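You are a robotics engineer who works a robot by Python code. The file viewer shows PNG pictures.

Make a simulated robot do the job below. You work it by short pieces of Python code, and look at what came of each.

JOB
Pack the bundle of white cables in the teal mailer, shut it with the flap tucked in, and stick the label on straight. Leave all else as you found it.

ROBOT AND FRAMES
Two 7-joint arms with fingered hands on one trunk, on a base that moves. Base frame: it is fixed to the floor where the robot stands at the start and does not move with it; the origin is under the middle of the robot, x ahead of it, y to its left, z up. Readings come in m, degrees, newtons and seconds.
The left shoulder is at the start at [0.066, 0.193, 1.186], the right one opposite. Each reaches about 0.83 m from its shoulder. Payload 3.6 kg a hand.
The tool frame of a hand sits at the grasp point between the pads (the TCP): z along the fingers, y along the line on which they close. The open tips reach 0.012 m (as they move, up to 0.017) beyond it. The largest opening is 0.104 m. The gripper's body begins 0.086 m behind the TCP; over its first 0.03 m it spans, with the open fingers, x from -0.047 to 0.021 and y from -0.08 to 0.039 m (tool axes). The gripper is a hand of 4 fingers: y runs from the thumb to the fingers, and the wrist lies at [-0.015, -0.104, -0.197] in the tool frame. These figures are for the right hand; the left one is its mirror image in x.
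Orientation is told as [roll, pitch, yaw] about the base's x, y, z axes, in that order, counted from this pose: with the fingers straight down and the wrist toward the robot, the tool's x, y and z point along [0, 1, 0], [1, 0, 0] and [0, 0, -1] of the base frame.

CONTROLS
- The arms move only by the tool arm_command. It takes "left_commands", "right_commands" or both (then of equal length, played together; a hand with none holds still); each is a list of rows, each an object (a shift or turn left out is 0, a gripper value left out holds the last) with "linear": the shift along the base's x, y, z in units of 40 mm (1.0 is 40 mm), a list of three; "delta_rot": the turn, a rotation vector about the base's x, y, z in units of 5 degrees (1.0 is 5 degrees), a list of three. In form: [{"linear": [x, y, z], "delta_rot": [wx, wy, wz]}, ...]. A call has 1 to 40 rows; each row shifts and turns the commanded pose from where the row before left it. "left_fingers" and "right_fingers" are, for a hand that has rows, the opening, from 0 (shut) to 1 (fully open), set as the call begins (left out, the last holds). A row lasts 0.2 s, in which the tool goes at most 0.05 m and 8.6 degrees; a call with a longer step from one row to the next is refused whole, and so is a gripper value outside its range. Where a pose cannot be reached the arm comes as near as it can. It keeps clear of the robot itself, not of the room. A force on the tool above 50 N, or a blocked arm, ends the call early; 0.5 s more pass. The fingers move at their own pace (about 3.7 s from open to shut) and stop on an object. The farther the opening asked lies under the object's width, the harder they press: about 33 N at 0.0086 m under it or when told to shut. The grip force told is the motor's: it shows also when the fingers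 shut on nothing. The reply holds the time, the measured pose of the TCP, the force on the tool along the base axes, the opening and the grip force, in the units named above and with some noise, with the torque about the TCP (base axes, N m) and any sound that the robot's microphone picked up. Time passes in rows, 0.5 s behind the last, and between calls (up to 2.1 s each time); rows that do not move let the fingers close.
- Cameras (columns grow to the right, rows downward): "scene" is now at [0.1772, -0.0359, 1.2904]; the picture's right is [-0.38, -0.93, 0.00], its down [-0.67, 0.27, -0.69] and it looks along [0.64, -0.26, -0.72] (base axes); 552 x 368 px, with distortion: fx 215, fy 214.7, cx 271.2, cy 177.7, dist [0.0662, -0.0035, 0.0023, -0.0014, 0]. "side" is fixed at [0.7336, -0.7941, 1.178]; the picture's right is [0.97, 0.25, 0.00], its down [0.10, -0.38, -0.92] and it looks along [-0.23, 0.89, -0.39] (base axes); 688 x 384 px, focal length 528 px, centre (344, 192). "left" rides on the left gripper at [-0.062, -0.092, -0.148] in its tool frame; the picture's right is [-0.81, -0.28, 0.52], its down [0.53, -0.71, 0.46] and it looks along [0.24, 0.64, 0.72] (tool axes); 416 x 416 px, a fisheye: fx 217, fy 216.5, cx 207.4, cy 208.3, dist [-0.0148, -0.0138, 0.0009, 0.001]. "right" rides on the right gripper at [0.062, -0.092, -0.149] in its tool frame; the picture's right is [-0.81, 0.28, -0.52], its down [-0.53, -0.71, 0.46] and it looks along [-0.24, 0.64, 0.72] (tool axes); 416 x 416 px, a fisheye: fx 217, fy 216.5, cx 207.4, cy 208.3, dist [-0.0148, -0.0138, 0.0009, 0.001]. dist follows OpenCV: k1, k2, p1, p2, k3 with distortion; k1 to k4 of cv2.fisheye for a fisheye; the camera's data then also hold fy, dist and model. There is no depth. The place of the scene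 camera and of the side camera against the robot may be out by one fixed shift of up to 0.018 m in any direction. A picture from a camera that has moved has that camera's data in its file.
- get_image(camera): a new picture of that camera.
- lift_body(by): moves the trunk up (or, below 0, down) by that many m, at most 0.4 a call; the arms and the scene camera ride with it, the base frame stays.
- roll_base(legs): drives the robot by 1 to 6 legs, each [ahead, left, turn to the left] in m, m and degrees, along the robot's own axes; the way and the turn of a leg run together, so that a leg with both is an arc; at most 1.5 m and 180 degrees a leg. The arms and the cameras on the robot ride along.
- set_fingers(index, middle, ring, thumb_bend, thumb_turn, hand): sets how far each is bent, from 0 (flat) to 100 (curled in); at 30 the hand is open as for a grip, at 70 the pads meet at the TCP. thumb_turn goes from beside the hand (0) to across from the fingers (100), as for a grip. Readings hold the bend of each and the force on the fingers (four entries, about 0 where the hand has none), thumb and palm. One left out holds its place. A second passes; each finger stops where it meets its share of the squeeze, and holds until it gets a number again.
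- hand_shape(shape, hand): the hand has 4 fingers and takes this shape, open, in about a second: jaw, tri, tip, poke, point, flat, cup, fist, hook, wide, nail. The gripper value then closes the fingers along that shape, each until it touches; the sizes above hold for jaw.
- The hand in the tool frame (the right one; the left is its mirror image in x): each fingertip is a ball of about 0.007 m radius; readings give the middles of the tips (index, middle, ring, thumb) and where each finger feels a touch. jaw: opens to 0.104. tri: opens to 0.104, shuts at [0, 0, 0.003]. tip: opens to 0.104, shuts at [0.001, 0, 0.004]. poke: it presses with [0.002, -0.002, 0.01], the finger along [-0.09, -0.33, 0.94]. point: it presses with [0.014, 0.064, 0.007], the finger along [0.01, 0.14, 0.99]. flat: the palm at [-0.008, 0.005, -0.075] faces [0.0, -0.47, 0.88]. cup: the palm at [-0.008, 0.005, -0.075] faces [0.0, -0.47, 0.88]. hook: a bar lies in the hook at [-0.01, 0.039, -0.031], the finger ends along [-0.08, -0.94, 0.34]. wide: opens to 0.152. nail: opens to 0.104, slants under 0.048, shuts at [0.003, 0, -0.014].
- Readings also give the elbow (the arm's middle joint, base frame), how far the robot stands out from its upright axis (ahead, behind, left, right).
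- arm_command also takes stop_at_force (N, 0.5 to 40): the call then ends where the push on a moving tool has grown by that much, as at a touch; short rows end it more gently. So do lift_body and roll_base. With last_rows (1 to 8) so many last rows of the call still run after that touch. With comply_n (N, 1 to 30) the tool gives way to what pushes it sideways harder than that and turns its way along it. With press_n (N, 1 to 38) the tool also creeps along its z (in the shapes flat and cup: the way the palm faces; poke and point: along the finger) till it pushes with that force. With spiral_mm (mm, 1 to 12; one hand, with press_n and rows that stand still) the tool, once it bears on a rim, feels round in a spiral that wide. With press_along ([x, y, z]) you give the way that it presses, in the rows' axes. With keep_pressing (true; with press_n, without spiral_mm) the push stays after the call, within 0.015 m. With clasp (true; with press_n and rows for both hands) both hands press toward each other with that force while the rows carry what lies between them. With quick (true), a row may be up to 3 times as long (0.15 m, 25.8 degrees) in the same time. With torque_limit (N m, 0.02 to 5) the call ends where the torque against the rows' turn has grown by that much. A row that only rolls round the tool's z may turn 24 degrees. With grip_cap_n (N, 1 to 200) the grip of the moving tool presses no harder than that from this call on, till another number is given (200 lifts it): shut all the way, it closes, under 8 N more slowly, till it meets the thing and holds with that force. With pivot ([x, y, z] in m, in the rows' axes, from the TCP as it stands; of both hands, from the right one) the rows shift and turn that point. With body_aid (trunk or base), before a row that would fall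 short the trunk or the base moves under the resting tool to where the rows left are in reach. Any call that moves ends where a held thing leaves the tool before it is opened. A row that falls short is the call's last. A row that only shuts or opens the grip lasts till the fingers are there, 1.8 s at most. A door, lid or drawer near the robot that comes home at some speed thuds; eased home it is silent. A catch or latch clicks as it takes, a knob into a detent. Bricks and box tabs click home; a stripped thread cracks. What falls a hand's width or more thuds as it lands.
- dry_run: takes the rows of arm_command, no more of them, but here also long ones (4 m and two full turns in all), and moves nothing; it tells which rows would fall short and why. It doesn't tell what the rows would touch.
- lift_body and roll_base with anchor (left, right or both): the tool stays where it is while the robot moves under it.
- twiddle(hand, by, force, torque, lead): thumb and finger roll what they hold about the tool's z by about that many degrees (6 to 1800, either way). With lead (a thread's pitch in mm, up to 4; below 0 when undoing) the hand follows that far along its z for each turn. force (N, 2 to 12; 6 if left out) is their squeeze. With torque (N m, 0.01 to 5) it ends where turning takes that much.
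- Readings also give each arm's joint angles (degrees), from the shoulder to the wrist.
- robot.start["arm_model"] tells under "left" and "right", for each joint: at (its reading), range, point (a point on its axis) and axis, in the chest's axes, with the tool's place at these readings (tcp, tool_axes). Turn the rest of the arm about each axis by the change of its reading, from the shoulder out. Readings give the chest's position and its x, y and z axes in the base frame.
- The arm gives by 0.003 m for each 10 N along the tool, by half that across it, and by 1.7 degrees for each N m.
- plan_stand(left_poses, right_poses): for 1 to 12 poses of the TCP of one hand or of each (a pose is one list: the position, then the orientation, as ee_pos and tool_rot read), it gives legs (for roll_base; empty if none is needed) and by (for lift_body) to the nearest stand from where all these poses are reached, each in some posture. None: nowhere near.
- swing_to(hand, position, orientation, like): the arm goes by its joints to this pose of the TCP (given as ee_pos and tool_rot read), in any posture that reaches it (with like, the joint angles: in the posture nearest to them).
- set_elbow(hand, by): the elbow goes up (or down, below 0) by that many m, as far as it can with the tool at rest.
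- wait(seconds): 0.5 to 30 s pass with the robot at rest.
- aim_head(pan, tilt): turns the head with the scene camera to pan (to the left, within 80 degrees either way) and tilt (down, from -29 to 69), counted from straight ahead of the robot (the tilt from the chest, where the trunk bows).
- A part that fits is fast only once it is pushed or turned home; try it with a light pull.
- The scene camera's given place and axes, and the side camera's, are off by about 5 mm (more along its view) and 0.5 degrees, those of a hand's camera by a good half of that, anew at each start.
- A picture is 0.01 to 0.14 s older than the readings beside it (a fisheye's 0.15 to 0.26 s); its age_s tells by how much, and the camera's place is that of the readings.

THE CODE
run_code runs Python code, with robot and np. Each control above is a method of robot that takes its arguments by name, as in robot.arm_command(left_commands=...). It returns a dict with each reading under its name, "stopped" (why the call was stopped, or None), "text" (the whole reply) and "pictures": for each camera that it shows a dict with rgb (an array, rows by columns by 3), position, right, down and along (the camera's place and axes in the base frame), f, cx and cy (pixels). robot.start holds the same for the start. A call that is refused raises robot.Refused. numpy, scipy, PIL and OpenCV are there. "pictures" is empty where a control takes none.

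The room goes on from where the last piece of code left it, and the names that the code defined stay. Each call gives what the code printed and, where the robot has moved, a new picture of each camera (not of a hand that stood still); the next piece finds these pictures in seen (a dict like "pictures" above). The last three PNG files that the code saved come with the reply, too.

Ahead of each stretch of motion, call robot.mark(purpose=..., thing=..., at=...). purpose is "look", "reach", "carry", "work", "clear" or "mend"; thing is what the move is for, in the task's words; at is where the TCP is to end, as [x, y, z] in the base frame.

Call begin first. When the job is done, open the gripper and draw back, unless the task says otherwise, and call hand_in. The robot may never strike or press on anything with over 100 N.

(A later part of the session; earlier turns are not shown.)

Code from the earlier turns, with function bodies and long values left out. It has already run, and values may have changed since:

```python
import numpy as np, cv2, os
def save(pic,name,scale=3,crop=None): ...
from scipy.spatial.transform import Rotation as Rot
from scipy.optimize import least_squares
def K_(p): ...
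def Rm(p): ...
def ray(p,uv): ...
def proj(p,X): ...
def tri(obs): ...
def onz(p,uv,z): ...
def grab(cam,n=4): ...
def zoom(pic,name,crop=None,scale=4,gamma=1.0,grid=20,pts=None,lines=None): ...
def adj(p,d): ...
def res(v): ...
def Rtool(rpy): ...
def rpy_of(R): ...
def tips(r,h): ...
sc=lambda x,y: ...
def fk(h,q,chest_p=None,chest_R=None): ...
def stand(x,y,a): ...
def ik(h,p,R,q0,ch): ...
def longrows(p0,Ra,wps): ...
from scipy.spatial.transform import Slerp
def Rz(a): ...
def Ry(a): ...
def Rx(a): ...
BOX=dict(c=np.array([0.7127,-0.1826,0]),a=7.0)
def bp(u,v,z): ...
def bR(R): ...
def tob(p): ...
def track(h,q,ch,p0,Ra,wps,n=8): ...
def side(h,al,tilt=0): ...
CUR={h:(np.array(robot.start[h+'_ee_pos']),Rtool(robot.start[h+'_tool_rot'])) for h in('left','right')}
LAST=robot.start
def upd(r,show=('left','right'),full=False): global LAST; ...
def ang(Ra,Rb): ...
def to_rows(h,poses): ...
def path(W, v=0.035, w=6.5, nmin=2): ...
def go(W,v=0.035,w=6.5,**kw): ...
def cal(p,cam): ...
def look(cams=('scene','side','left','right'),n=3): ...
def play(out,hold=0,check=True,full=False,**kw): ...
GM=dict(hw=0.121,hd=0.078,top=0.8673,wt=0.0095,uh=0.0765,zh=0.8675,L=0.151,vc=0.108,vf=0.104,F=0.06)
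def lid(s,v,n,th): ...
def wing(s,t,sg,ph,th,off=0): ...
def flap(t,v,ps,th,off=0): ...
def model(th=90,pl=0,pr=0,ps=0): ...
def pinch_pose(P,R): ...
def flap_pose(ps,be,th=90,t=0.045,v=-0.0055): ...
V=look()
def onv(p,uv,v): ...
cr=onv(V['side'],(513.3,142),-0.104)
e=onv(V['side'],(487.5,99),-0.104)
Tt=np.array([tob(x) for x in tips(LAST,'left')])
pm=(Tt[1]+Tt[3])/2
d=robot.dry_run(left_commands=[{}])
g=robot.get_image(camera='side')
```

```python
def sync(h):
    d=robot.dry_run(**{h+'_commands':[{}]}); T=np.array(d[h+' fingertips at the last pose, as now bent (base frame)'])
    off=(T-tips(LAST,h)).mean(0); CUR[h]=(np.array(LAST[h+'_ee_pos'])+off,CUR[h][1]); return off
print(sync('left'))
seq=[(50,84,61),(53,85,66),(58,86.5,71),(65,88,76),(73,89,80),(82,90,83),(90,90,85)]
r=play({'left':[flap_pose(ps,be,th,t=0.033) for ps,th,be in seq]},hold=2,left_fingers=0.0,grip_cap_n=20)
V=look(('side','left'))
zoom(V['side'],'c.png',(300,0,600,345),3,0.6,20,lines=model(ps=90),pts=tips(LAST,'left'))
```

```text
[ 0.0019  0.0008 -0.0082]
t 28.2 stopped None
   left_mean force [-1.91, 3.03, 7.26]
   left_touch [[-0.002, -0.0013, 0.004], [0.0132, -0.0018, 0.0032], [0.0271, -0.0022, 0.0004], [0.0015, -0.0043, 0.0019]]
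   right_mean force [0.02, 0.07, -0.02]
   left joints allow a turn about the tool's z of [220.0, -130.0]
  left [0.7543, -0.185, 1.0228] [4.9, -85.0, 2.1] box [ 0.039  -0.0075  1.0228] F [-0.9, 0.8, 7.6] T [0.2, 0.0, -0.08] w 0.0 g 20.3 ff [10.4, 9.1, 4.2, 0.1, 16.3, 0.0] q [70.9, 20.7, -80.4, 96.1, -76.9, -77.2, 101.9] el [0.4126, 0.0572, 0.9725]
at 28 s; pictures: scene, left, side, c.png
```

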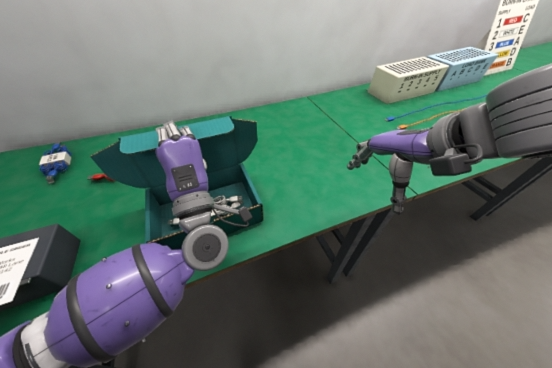

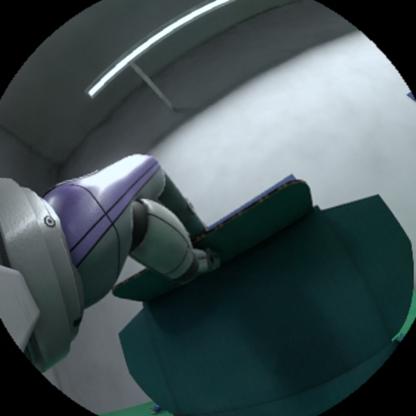

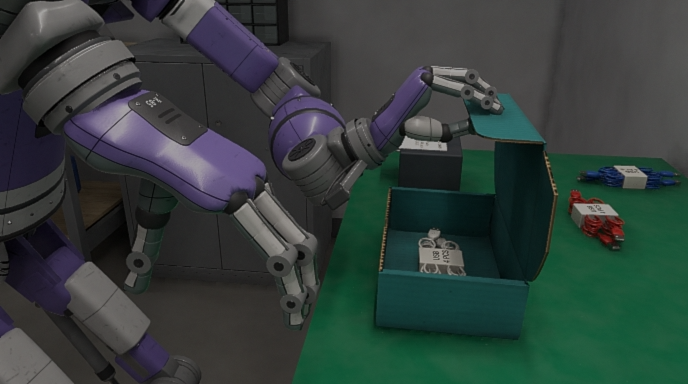

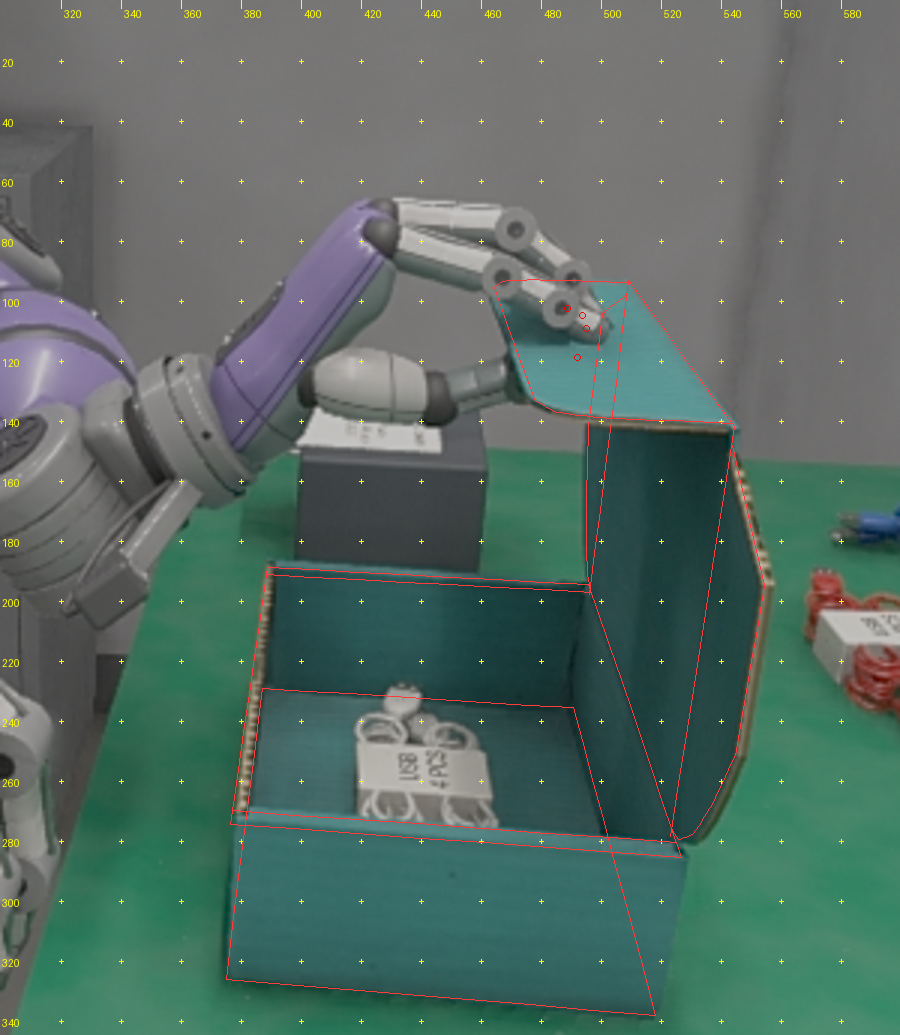

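```python
print(sync('left'))
p,R=CUR['left']
robot.mark(purpose='clear',thing='flap of the teal mailer',at=(p+[0,0,0.008]).tolist())
r=play({'left':[(p+[0,0,0.003],R),(p+[0,0,0.006],R),(p+[0,0,0.008],R)]},hold=3,left_fingers=0.42)
V=look(('side','left'))
cr=onv(V['side'],(543,142),-0.104)
zoom(V['side'],'c.png',(400,40,600,345),4,0.6,20,lines=model(ps=70),pts=tips(LAST,'left'))
```

```text
[ 0.0016  0.002  -0.0043]
t 29.9 stopped None
   left_mean force [-0.08, -0.22, 0.92]
   left_touch [[-0.0084, 0.0314, -0.0206], None, None, None]
   right_mean force [0.17, -0.1, 0.05]
   left joints allow a turn about the tool's z of [230.0, -130.0]
  left [0.7566, -0.183, 1.0271] [1.5, -84.5, 5.5] box [ 0.0415 -0.0057  1.0271] F [-0.7, -0.3, 1.5] T [-0.06, 0.02, 0.01] w 0.0457 g 0.1 ff [1.2, 0.0, 0.0, 0.1, 0.1, 0.0] q [71.1, 20.8, -79.7, 96.8, -75.9, -76.9, 101.2] el [0.4121, 0.059, 0.9749]
at 30 s; pictures: scene, left, side, c.png
```

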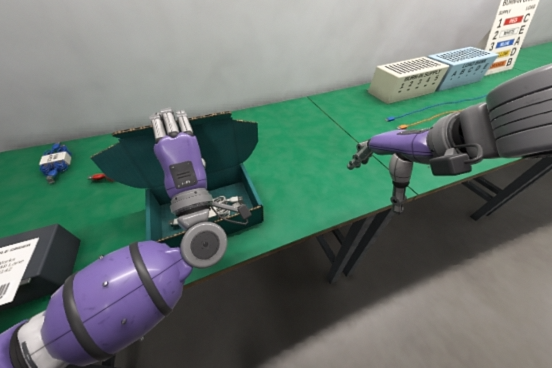

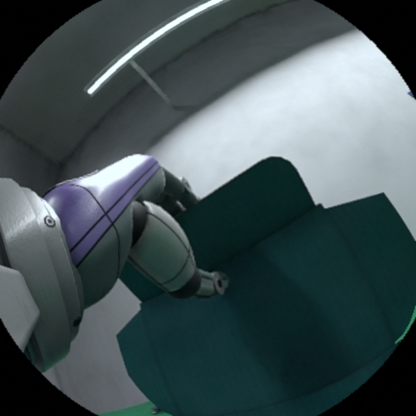

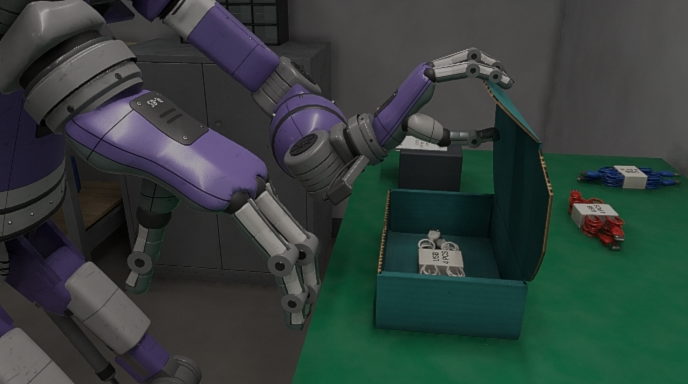

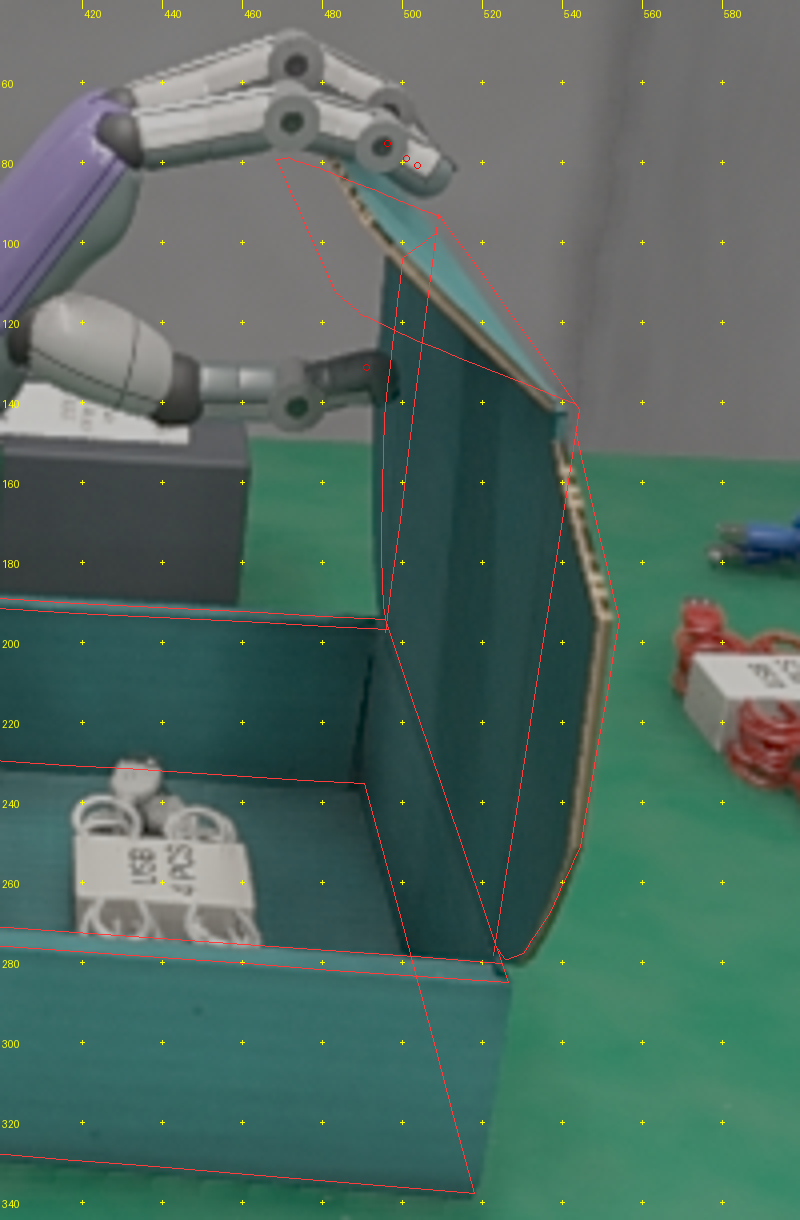

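```python
def wing_pose(h,ph,lead,th=90,s=0.112,t=0.028,gam=52,back=0,dy=-0.002):
    sg=1 if h=='left' else -1; T=np.radians(th);p=np.radians(ph);g=np.radians(gam);d=np.radians(lead)
    es=np.array([-np.cos(T),0,np.sin(T)]);n=np.array([-np.sin(T),0,-np.cos(T)]);v=np.array([0,sg,0.])
    et=v*np.cos(p)+n*np.sin(p);eo=v*np.sin(p)-n*np.cos(p)
    z=-(np.sin(g)*es+np.cos(g)*et);y=eo
    z2=z*np.cos(d)+y*np.sin(d);y2=y*np.cos(d)-z*np.sin(d)
    R=bR(np.array([np.cross(y2,z2),y2,z2]).T)
    P=wing(s,t,sg,ph,th)-bR(z)*back
    return (P-R@np.array([0,dy,0.0035]),R)
def mix(Ra,Rb,t): return Slerp([0,1],Rot.from_matrix([Ra,Rb]))(t).as_matrix()
print(sync('left'),sync('right'))
PL=wing_pose('left',0,22,89.3);PR=wing_pose('right',0,22,89.3)
print(rpy_of(PL[1]),rpy_of(PR[1]),ang(CUR['left'][1],PL[1]),ang(CUR['right'][1],PR[1]))
RL=CUR['left'][1];RR=CUR['right'][1]
W={'left':[(bp(0.034,-0.004,1.06),RL),(bp(-0.005,0.07,1.07),mix(RL,PL[1],0.35)),(bp(0.035,0.175,1.055),mix(RL,PL[1],0.85)),wing_pose('left',0,22,89.3,back=0.05),PL],
   'right':[(bp(-0.155,-0.305,0.98),mix(RR,PR[1],0.1)),(bp(-0.07,-0.265,1.02),mix(RR,PR[1],0.45)),(bp(0.04,-0.2,1.045),mix(RR,PR[1],0.9)),wing_pose('right',0,22,89.3,back=0.05),PR]}
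fut=[(20,22,90),(42,22,90),(70,2,90),(102,-24,90),(102,-24,70),(100,-22,50),(100,-22,37)]
a={h+'_commands':to_rows(h,W[h]+[wing_pose(h,*f) for f in fut]) for h in W}
print(robot.dry_run(**a)['text'])
for f in fut:
    p,R=wing_pose('left',*f); print(f,'wrist',tob(p+R@[0.015,-0.104,-0.197]),'cam',tob(p+R@[-0.062,-0.092,-0.148]))
```

```text
[-0.0006  0.0001 -0.0009] [-0.0012  0.0003 -0.0008]
[-40.2965 -17.8484  21.0219] [ 40.2965 -17.8484  -7.0219] 71.61835466360446 44.04785193198452
every row is in reach
left fingertips at the last pose, as now bent (base frame): [[0.678, -0.052, 0.915], [0.678, -0.055, 0.898], [0.676, -0.056, 0.881], [0.667, -0.111, 0.917]]
right fingertips at the last pose, as now bent (base frame): [[0.721, -0.344, 0.911], [0.722, -0.342, 0.895], [0.719, -0.341, 0.877], [0.674, -0.237, 0.92]]
(20, 22, 90) wrist [-0.1277  0.1728  1.0866] cam [-0.0706  0.1022  1.1018]
(42, 22, 90) wrist [-0.1371  0.0916  1.0866] cam [-0.0577  0.0475  1.1018]
(70, 2, 90) wrist [-0.112   0.0607  1.1254] cam [-0.0222  0.0426  1.1345]
(102, -24, 90) wrist [-0.0953  0.0596  1.1473] cam [-0.0042  0.0698  1.1556]
(102, -24, 70) wrist [-0.1807  0.0596  1.0717] cam [-0.0979  0.0698  1.1106]
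(100, -22, 50) wrist [-0.2346  0.058   0.9711] cam [-0.1699  0.0667  1.036 ]
(100, -22, 37) wrist [-0.25    0.058   0.8985] cam [-0.2015  0.0667  0.9762]
at 30 s; pictures: scene, side
```

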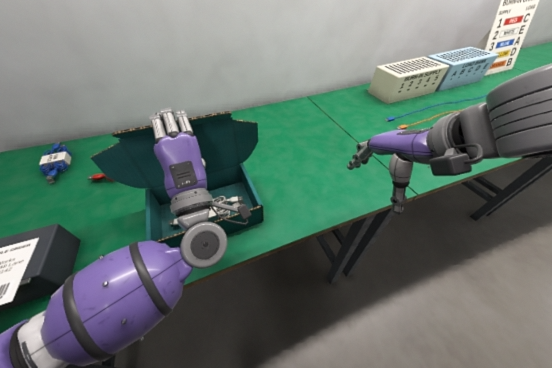

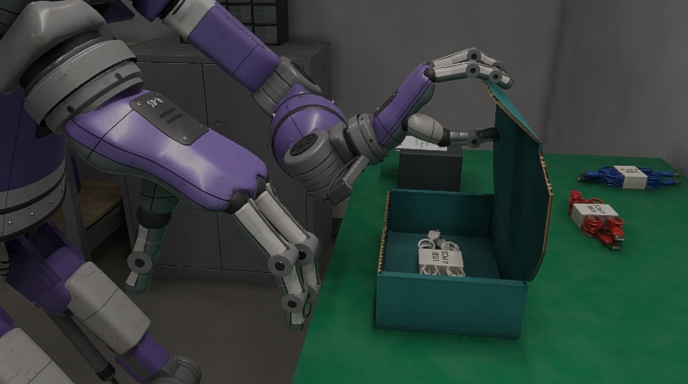

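```python
robot.mark(purpose='reach',thing='side wings of the teal mailer',at=PL[0].tolist())
r=go(W,v=0.03,hold=2,left_fingers=0.42,right_fingers=0.42)
V=look()
zoom(V['left'],'a.png',(100,60,416,416),3,0.5,20,lines=model(89.3,0,0,35))
zoom(V['right'],'b.png',(0,60,316,416),3,0.5,20,lines=model(89.3,0,0,35))
zoom(V['side'],'c.png',(340,0,640,345),3,0.6,20,lines=model(89.3,0,0,35),pts=np.vstack([tips(LAST,'left'),tips(LAST,'right')]))
```

```text
t 33.4 stopped None
   left_mean force [0.65, -0.28, 0.45]
   right_mean force [0.2, -0.15, -0.28]
   left joints allow a turn about the tool's z of [340.0, -140.0]
   right joints allow a turn about the tool's z of [110.0, -20.0]
  left [0.7739, -0.0363, 0.9842] [-40.1, -17.6, 21.2] box [0.0766 0.1378 0.9842] F [-0.8, 0.2, -0.7] T [-0.02, 0.02, 0.0] w 0.0445 g 0.0 ff [0.0, 0.0, 0.0, 0.1, 0.0, 0.0] q [81.1, 54.4, -62.6, 107.2, 27.0, -37.8, 90.5] el [0.3526, 0.2075, 1.0788]
  right [0.8071, -0.3102, 0.9807] [40.4, -18.0, -6.9] box [ 0.0761 -0.1382  0.9807] F [-1.1, -0.2, 1.2] T [-0.03, -0.03, 0.02] w 0.0431 g 0.0 ff [0.1, 0.1, 0.0, 0.1, 0.0, 0.0] q [-56.0, 126.1, 60.9, 106.7, 3.6, -29.1, 138.8] el [0.4894, -0.6435, 1.1988]
at 33 s; pictures: scene, right, left, side, a.png, b.png, c.png
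```

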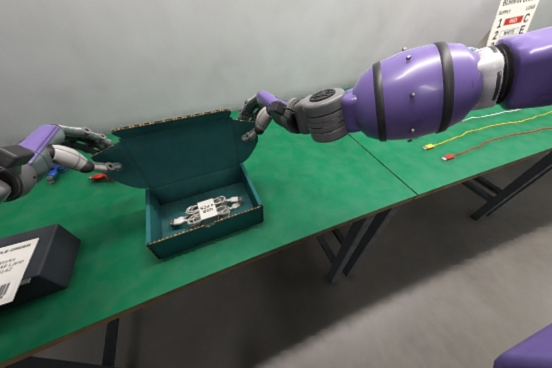

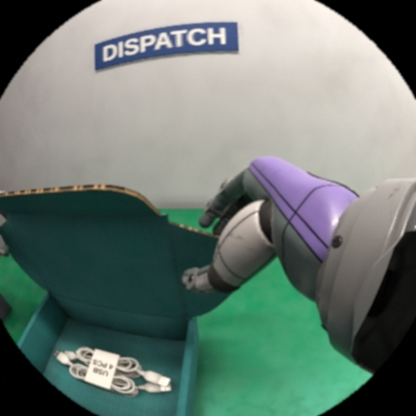

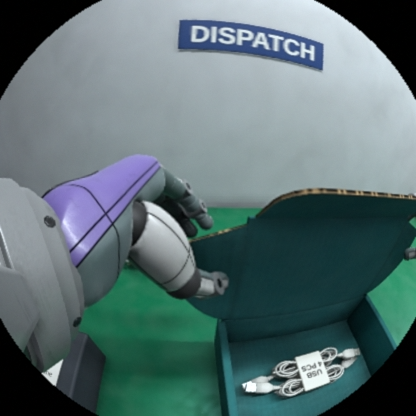

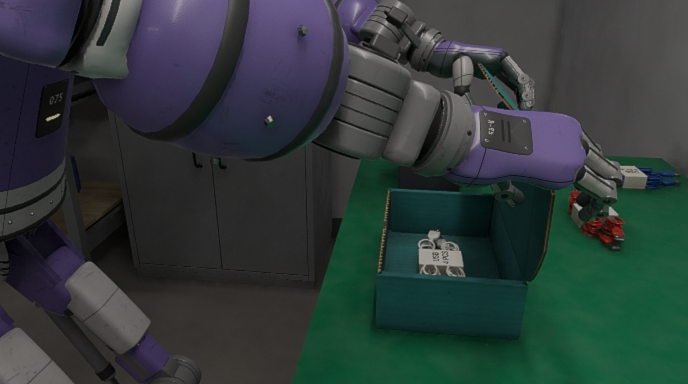

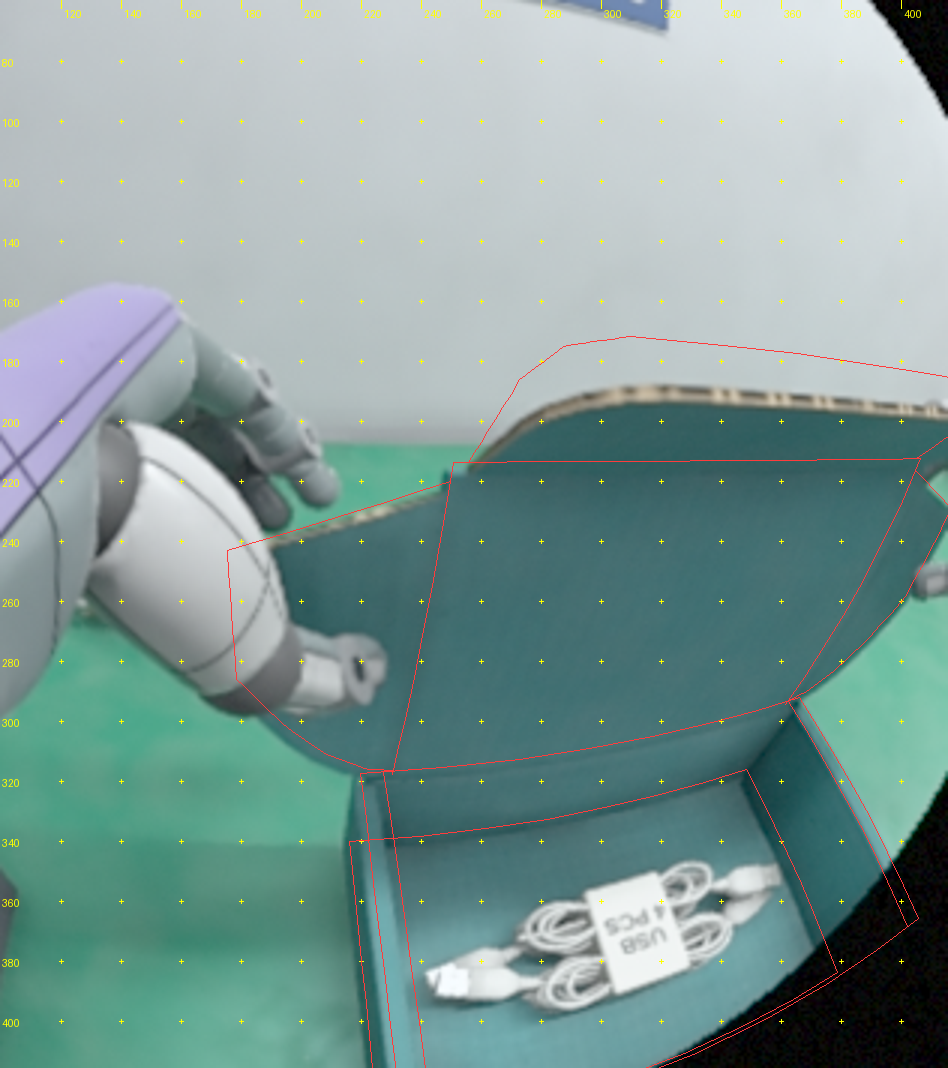

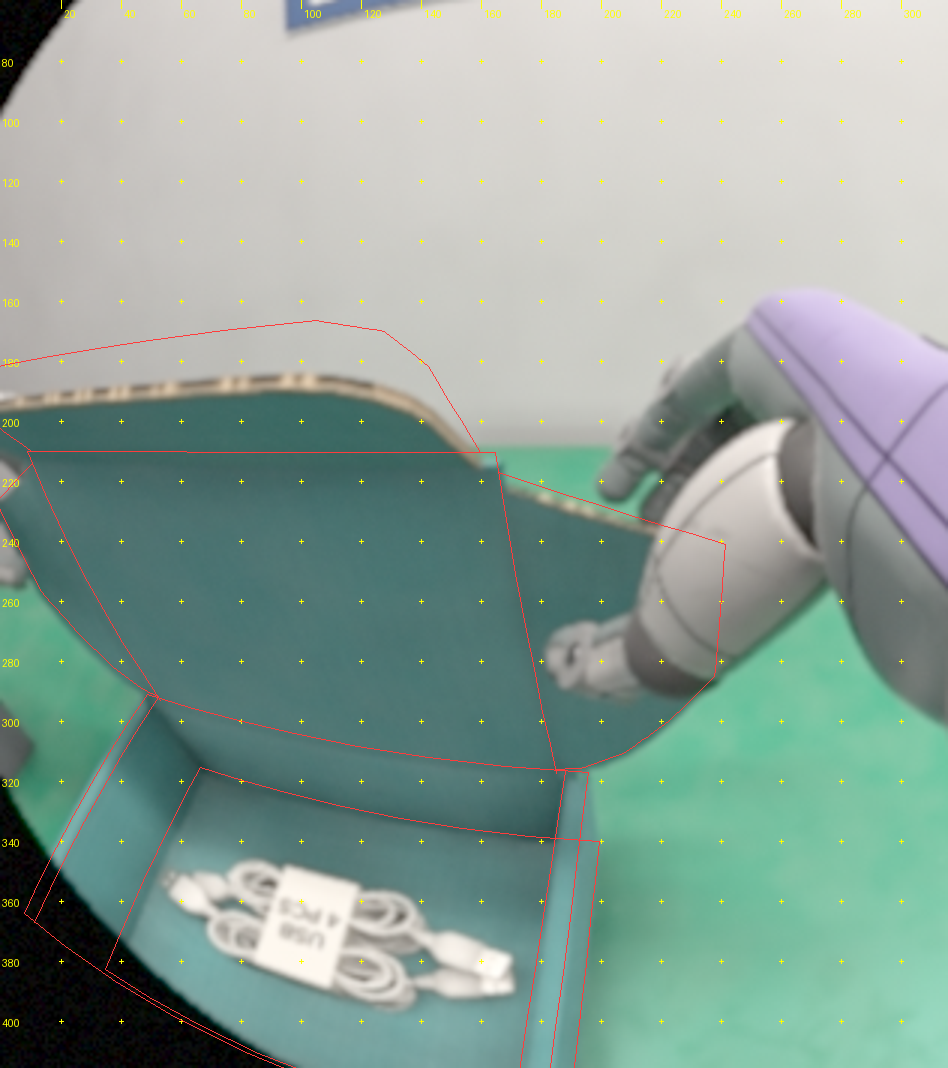

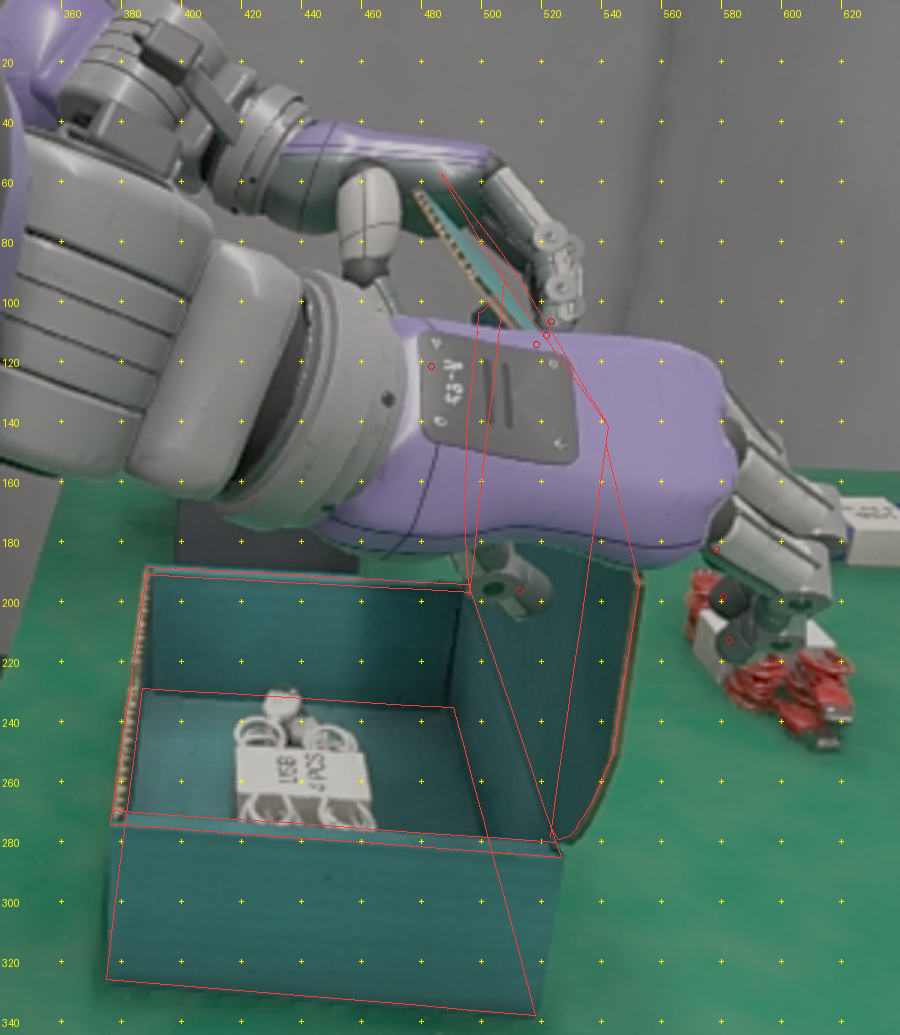

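```python
GM['vc']=0.1085; GM['L']=0.150
def wp(h,ph,lead,th=89.5,push=0.0,**k):
    p,R=wing_pose(h,ph,lead,th,**k); sg=1 if h=='left' else -1
    eo=(wing(0.1,0.03,sg,ph,th,off=1.0)-wing(0.1,0.03,sg,ph,th))
    return (p-eo*push,R)
fold=[(3,22,.0005),(9,22,.001),(16,22,.0015),(24,20,.002),(32,17,.002),(41,13,.0025),(50,7,.003),(60,0,.003),(70,-8,.003),(80,-15,.003),(88,-21,.003),(93,-24,.003)]
low=[87,82,76,70,64,58,52,46,41,38,37]
OUT={h:[wp(h,0,22)]+[wp(h,a,b,push=c) for a,b,c in fold]+[wp(h,93,-24,t,0.003) for t in low] for h in('left','right')}
print(robot.dry_run(**{h+'_commands':to_rows(h,OUT[h]) for h in OUT})['text'])
for p,R in OUT['left'][::2]: print('wrist',tob(p+R@[0.015,-0.104,-0.197]),'cam',tob(p+R@[-0.062,-0.092,-0.148]))
ch=(np.array(LAST['chest position']),np.array(LAST['chest axes']).T)
for h in OUT: track(h,np.array(LAST[h+'_joint angles']),ch,*CUR[h],OUT[h][3::4],n=3)
```

```text
right hand would fall short: row 14, 15, 16, 17, 18, 19, 20, 21, 22, 23 (row 14: joint 1, 7 at its end (1 is at the shoulder); short by 0.004 m and 1.0 degrees; another posture of the arm reaches the last pose; with body_aid the robot looks for a place from which the rows are in reach)
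left fingertips at the last pose, as now bent (base frame): [[0.68, -0.053, 0.916], [0.68, -0.053, 0.899], [0.677, -0.053, 0.882], [0.664, -0.109, 0.912]]
right fingertips at the last pose, as now bent (base frame): [[0.713, -0.317, 0.92], [0.713, -0.316, 0.903], [0.71, -0.317, 0.886], [0.683, -0.265, 0.916]]
wrist [-0.0951  0.2392  1.0852] cam [-0.0657  0.1534  1.1006]
wrist [-0.1144  0.2109  1.085 ] cam [-0.072   0.1307  1.1005]
wrist [-0.1321  0.1635  1.0894] cam [-0.0715  0.0959  1.1043]
wrist [-0.1323  0.1222  1.1043] cam [-0.0572  0.0704  1.1169]
wrist [-0.1197  0.0992  1.1266] cam [-0.0351  0.0642  1.1361]
wrist [-0.1072  0.0901  1.1421] cam [-0.0171  0.0731  1.1505]
wrist [-0.1031  0.0846  1.1457] cam [-0.0115  0.0804  1.1548]
wrist [-0.1378  0.0846  1.1199] cam [-0.0483  0.0804  1.1409]
wrist [-0.1856  0.0846  1.0698] cam [-0.1024  0.0804  1.109 ]
wrist [-0.222   0.0846  1.0109] cam [-0.1487  0.0804  1.0665]
wrist [-0.2453  0.0846  0.9457] cam [-0.1851  0.0804  1.0153]
wrist [-0.253   0.0846  0.9002] cam [-0.2032  0.0804  0.9775]
   left [ 76.  49. -59. 115.  10. -61. 106.] err 0.0 elbow [0.36 0.19 1.05] wrist [ 0.57 -0.01  1.08]
   left [ 78.  35. -57. 114.   9. -96. 119.] err 0.0 elbow [0.41 0.13 1.03] wrist [ 0.58 -0.09  1.12]
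   left [  76.   24.  -46.  109.   15. -109.  136.] err 0.0 elbow [0.43 0.09 1.01] wrist [ 0.6  -0.11  1.15]
   left [  67.   28.  -50.  120.    0. -103.  147.] err 0.0 elbow [0.39 0.1  0.98] wrist [ 0.54 -0.12  1.1 ]
   left [ 54.  35. -64. 122. -35. -88. 168.] err 0.0 elbow [0.32 0.12 0.95] wrist [ 0.47 -0.13  0.98]
   left [ 22.  15. -35. 111. -74. -53. 172.] err 0.0 elbow [0.2  0.01 0.88] wrist [ 0.45 -0.13  0.89]
   right [-57. 130.  63. 115.   8. -56. 144.] err 0.0 elbow [ 0.5  -0.63  1.2 ] wrist [ 0.61 -0.38  1.08]
   right [-58. 141.  69. 114.  31. -83. 154.] err 0.0 elbow [ 0.54 -0.57  1.2 ] wrist [ 0.6  -0.31  1.12]
   right [-62. 144.  80. 109.  48. -87. 171.] err 0.0 elbow [ 0.54 -0.56  1.19] wrist [ 0.62 -0.28  1.15]
   right [-66. 139.  82. 118.  37. -87. 172.] err 34.9 elbow [ 0.53 -0.58  1.17] wrist [ 0.59 -0.3   1.13]
   right [-66. 132.  70. 129.  14. -83. 172.] err 95.9 elbow [ 0.51 -0.62  1.17] wrist [ 0.54 -0.34  1.08]
   right [-66. 131.  61. 132.  -2. -84. 172.] err 134.0 elbow [ 0.51 -0.62  1.16] wrist [ 0.51 -0.36  1.05]
at 33 s; pictures: scene, side
```

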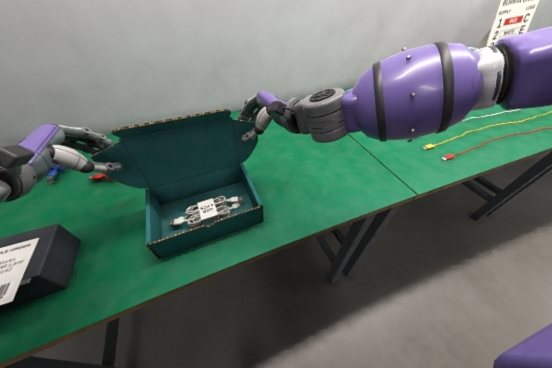

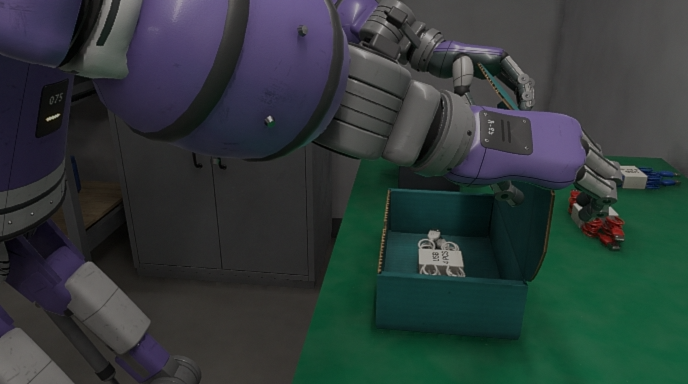

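```python
qLn=np.array(LAST['left_joint angles']);qRn=np.array(LAST['right_joint angles'])
def ik_fix(h,p,R,q0,ch,j,val,free=True):
    def f(q):
        a,b,_=fk(h,q,*ch); return np.r_[(a-p)*1000,np.degrees(Rot.from_matrix(b@R.T).as_rotvec())*3,(q[j]-val)]
    s=least_squares(f,q0); return s.x,np.linalg.norm(s.fun)
for gam,lag,th,dz in[(52,-24,37,0),(56,-24,38,0),(56,-24,38,-0.06)]:
    p,R=wp('left',93,lag,th,0.003,gam=gam);c2=(ch[0]+[0,0,dz],ch[1]);print(gam,lag,th,dz)
    for q2 in(0,10,20,30):
        q,e=ik_fix('left',p,R,np.array([22,15,-35,111,-74,-53,172.]),c2,1,q2);print('  ',q.round(),round(e,1),tob(fk('left',q,*c2)[2][3]))
for A in [(0.05,-0.22,1.06),(0.03,-0.28,1.06)]:
    qa,e=ik('right',bp(*A),PR[1],qRn,ch)
    qb,e2=ik('right',bp(0.07,-0.20,1.055),PR[1],np.array([75,58,-60,107,27,-38,90.]),ch)
    print(qa.round(),qb.round(),e,e2)
    for t in np.linspace(0,1,9):
        p,R,pts=fk('right',qa+(qb-qa)*t,*ch);print('  ',tob(p),rpy_of(R).round(),'elbow',pts[3].round(2))
```

```text
52 -24 37 0
   [ 14.  -0. -21. 111. -81. -35. 166.] 0.0 [-0.5256  0.1822  0.8753]
   [ 19.  10. -29. 111. -77. -47. 170.] 0.0 [-0.5018  0.2326  0.8756]
   [ 26.  20. -41. 111. -71. -59. 174.] 0.0 [-0.4658  0.2814  0.8861]
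   [ 39.  30. -58. 111. -64. -75. 181.] 0.0 [-0.4103  0.3272  0.9133]
56 -24 38 0
   [ 15.   0. -21. 115. -68. -38. 152.] 0.0 [-0.5235  0.1821  0.8751]
   [ 19.  10. -29. 115. -66. -49. 159.] 0.0 [-0.4995  0.2327  0.8755]
   [ 26.  20. -40. 115. -63. -61. 166.] 0.0 [-0.4641  0.2817  0.8864]
   [ 39.  30. -56. 115. -57. -75. 174.] 0.0 [-0.4115  0.3277  0.9132]
56 -24 38 -0.06
   [ 18.   0. -22. 125. -57. -46. 137.] 0.0 [-0.5069  0.1814  0.8135]
   [ 23.  10. -30. 125. -57. -56. 146.] 0.0 [-0.4817  0.2325  0.8152]
   [ 30.  20. -39. 125. -55. -67. 154.] 0.0 [-0.4469  0.282   0.8282]
   [ 41.  30. -52. 125. -51. -79. 163.] 0.0 [-0.3988  0.3285  0.8574]
[-26. 115.  39. 112.  21. -17. 127.] [ 87.  64. -58. 108.  48. -37.  76.] 0.005498424408356176 0.003352201002749948
   [ 0.05 -0.22  1.06] [ 40. -18.  -7.] elbow [ 0.42 -0.69  1.26]
   [ 0.0492 -0.3034  1.0791] [ 38. -21. -16.] elbow [ 0.38 -0.71  1.26]
   [ 0.0385 -0.3665  1.0849] [ 39. -22. -23.] elbow [ 0.35 -0.73  1.24]
   [ 0.0278 -0.4026  1.0767] [ 40. -22. -29.] elbow [ 0.33 -0.74  1.21]
   [ 0.0249 -0.4085  1.0602] [ 42. -19. -31.] elbow [ 0.32 -0.74  1.18]
   [ 0.0324 -0.385   1.0441] [ 44. -17. -30.] elbow [ 0.33 -0.73  1.15]
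   [ 0.047  -0.3368  1.0363] [ 45. -16. -25.] elbow [ 0.36 -0.72  1.12]
   [ 0.0617 -0.2717  1.0406] [ 44. -16. -17.] elbow [ 0.39 -0.7   1.11]
   [ 0.07  -0.2    1.055] [ 40. -18.  -7.] elbow [ 0.43 -0.68  1.12]
[ -9. 112.  18. 110.  11.  -7. 135.] [ 87.  64. -58. 108.  48. -37.  76.] 0.006115577722007844 0.003352201002749948
   [ 0.03 -0.28  1.06] [ 40. -18.  -7.] elbow [ 0.38 -0.71  1.27]
   [ 0.03  -0.339  1.074] [ 41. -21. -16.] elbow [ 0.35 -0.72  1.26]
   [ 0.0261 -0.3797  1.0757] [ 43. -22. -23.] elbow [ 0.33 -0.73  1.23]
   [ 0.0246 -0.3985  1.0673] [ 45. -22. -27.] elbow [ 0.32 -0.74  1.2 ]
   [ 0.0291 -0.394   1.0544] [ 46. -20. -29.] elbow [ 0.33 -0.74  1.17]
   [ 0.0397 -0.3672  1.0433] [ 47. -18. -28.] elbow [ 0.34 -0.73  1.14]
   [ 0.0533 -0.3219  1.0388] [ 46. -17. -24.] elbow [ 0.37 -0.72  1.12]
   [ 0.0649 -0.2637  1.0432] [ 44. -17. -16.] elbow [ 0.4  -0.7   1.12]
   [ 0.07  -0.2    1.055] [ 40. -18.  -7.] elbow [ 0.43 -0.68  1.12]
at 33 s; pictures: none, as the robot has not moved
```

```python
GAM=56
PR=wp('right',0,22,gam=GAM);PL=wp('left',0,22,gam=GAM)
robot.mark(purpose='mend',thing='right arm posture for the mailer wing',at=bp(0.065,-0.22,1.075).tolist())
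sync('right')
r=go({'right':[wp('right',0,22,gam=54,back=0.05),(bp(0.045,-0.25,1.07),PR[1])]},v=0.04)
B=bp(0.065,-0.22,1.075)
qb,e2=ik_fix('right',B,PR[1],np.array([75,58,-60,107,27,-38,90.]),ch,1,58)
print(qb.round())
qa=np.array(LAST['right_joint angles'])
print([tob(fk('right',qa+(qb-qa)*t,*ch)[0]).round(2).tolist() for t in np.linspace(0,1,7)])
try:
    r=upd(robot.swing_to(hand='right',position=B.tolist(),orientation=rpy_of(PR[1]).tolist(),like=qb.tolist()),show=['right'])
except robot.Refused as e: print(e)
```

```text
t 34.9 stopped None
   right joints allow a turn about the tool's z of [170.0, -360.0]
  right [0.7899, -0.4244, 1.0691] [36.3, -18.4, -6.1] box [ 0.0452 -0.2494  1.0691] F [-0.6, 1.0, -0.2] T [-0.01, -0.03, 0.04] w 0.0431 g 0.1 ff [0.1, 0.0, 0.1, 0.1, 0.1, 0.0] q [-16.9, 114.1, 31.0, 111.0, 33.6, -15.3, 112.1] el [0.4065, -0.6968, 1.2706]
[ 73.  58. -33. 109.  53. -51.  59.]
[[0.04, -0.25, 1.07], [0.04, -0.34, 1.09], [0.03, -0.4, 1.09], [0.02, -0.41, 1.07], [0.03, -0.38, 1.06], [0.05, -0.31, 1.05], [0.06, -0.22, 1.08]]
t 38.1 stopped None
  right [0.8061, -0.3921, 1.0745] [36.1, -18.6, -5.8] box [ 0.0652 -0.2193  1.0745] F [-0.1, 0.8, -0.1] T [0.01, 0.02, 0.0] w 0.0431 g 0.0 ff [0.1, 0.0, 0.0, 0.0, 0.1, 0.1] q [71.5, 57.0, -30.7, 108.8, 52.8, -52.0, 58.2] el [0.4314, -0.6654, 1.0724]
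at 38 s; pictures: scene, right, side
```

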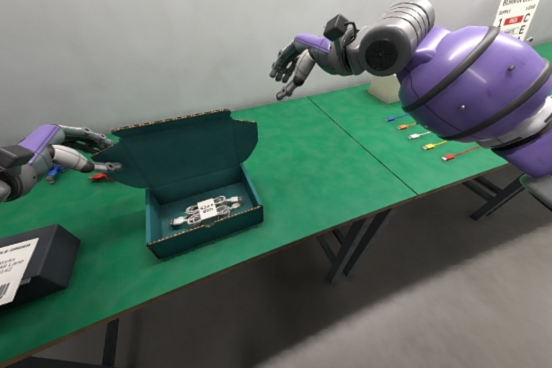

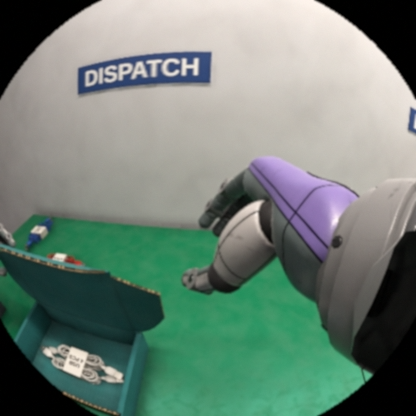

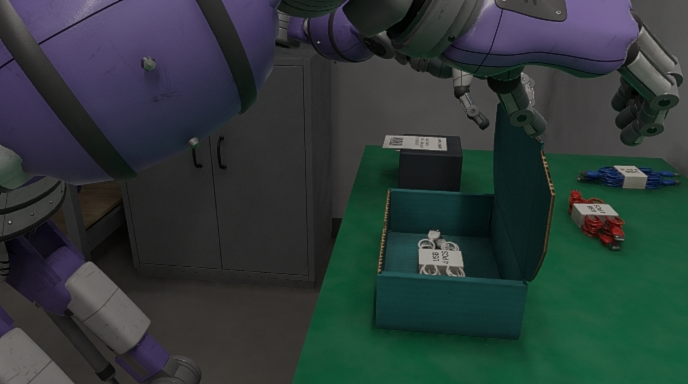

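```python
print(sync('left'),sync('right'))
KW=dict(gam=GAM,s=0.109)
PR=wp('right',0,22,**KW);PL=wp('left',0,22,**KW)
app=path({'left':[((CUR['left'][0]+PL[0])/2,mix(CUR['left'][1],PL[1],0.5)),PL],'right':[wp('right',0,22,back=0.05,**KW),PR]},v=0.03)
low=[87,82,76,70,64,58,52,46,41,38]
FO={h:[wp(h,a,b,push=c,**KW) for a,b,c in fold] for h in app}
LO={h:[wp(h,93,-24,t,0.003,**KW) for t in low] for h in app}
t=robot.dry_run(**{h+'_commands':to_rows(h,app[h]+FO[h]+LO[h]) for h in app})['text'];print(t)
if 'fall short' not in t:
    robot.mark(purpose='reach',thing='side wings of the teal mailer',at=PR[0].tolist())
    r=play(app,hold=1)
    r=upd(robot.arm_command(left_commands=[{}]*2,right_commands=[{}]*2,left_fingers=0,right_fingers=0,grip_cap_n=26))
    print(r['left_fingertips'],r['right_fingertips'])
    V=look()
    zoom(V['left'],'a.png',(100,60,416,416),3,0.5,20,lines=model(89.5,0,0,45))
    zoom(V['right'],'b.png',(0,60,316,416),3,0.5,20,lines=model(89.5,0,0,45))
```

```text
[-0.0007  0.0006 -0.0008] [-0.     -0.0007  0.0006]
every row is in reach
left fingertips at the last pose, as now bent (base frame): [[0.684, -0.053, 0.916], [0.682, -0.053, 0.899], [0.678, -0.053, 0.883], [0.668, -0.109, 0.914]]
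right fingertips at the last pose, as now bent (base frame): [[0.717, -0.316, 0.916], [0.716, -0.315, 0.9], [0.711, -0.317, 0.884], [0.687, -0.265, 0.914]]
t 39.8 stopped None
   left joints allow a turn about the tool's z of [340.0, -140.0]
   right joints allow a turn about the tool's z of [140.0, -30.0]
  left [0.7736, -0.0376, 0.9807] [-36.5, -18.7, 20.0] box [0.0761 0.1365 0.9807] F [-0.2, 0.2, -0.1] T [-0.01, -0.02, 0.0] w 0.0445 g 0.0 ff [0.0, 0.0, 0.1, 0.0, 0.0, 0.0] q [82.2, 53.5, -63.5, 107.3, 26.1, -40.5, 88.4] el [0.3581, 0.2049, 1.0781]
  right [0.8053, -0.3119, 0.9801] [36.0, -18.6, -5.7] box [ 0.0742 -0.1396  0.9801] F [-0.3, 0.0, -0.1] T [0.04, 0.0, 0.0] w 0.0431 g 0.1 ff [0.0, 0.1, 0.0, 0.0, 0.0, 0.0] q [63.2, 43.3, -35.7, 107.8, 30.6, -49.3, 66.0] el [0.4442, -0.6107, 1.0101]
t 42.4 stopped None
   left_mean force [-0.32, -0.41, 0.12]
   left_touch [[-0.0058, -0.001, 0.0026], [0.0109, -0.0009, 0.0015], [0.0265, -0.0034, -0.0008], [-0.0012, -0.0057, 0.0033]]
   right_mean force [-0.12, 0.31, 0.13]
   right_touch [[0.0061, 0.0032, 0.0027], [-0.009, 0.0005, 0.0034], [-0.0274, 0.0027, -0.0017], [0.0008, -0.001, 0.0051]]
   left joints allow a turn about the tool's z of [340.0, -140.0]
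   right joints allow a turn about the tool's z of [140.0, -30.0]
  left [0.7736, -0.0353, 0.9799] [-36.0, -18.6, 19.6] box [0.0764 0.1388 0.9799] F [0.8, -1.1, -0.6] T [-0.01, 0.03, -0.07] w 0.0001 g 26.0 ff [15.1, 5.3, 3.9, 0.0, 24.5, 0.0] q [82.5, 53.7, -63.8, 107.3, 26.6, -40.5, 87.8] el [0.3583, 0.2074, 1.0805]
  right [0.8048, -0.3113, 0.9798] [36.0, -18.6, -5.6] box [ 0.0737 -0.139   0.9798] F [0.1, 2.0, 0.3] T [-0.01, 0.0, 0.08] w 0.0002 g 26.0 ff [12.5, 8.7, 2.1, 0.0, 23.7, 0.1] q [63.3, 43.2, -35.8, 107.8, 30.7, -49.4, 65.9] el [0.4414, -0.6124, 1.0107]
[[-0.0055, 0.0031, 0.0034], [0.011, 0.002, 0.0024], [0.0272, 0.0013, 0.0], [-0.0013, -0.0094, 0.0025]] [[0.0047, 0.0068, 0.0041], [-0.0097, 0.0058, 0.0043], [-0.0269, 0.0066, -0.0003], [0.0009, -0.0065, 0.0014]]
at 42 s; pictures: scene, right, left, side, a.png, b.png
```

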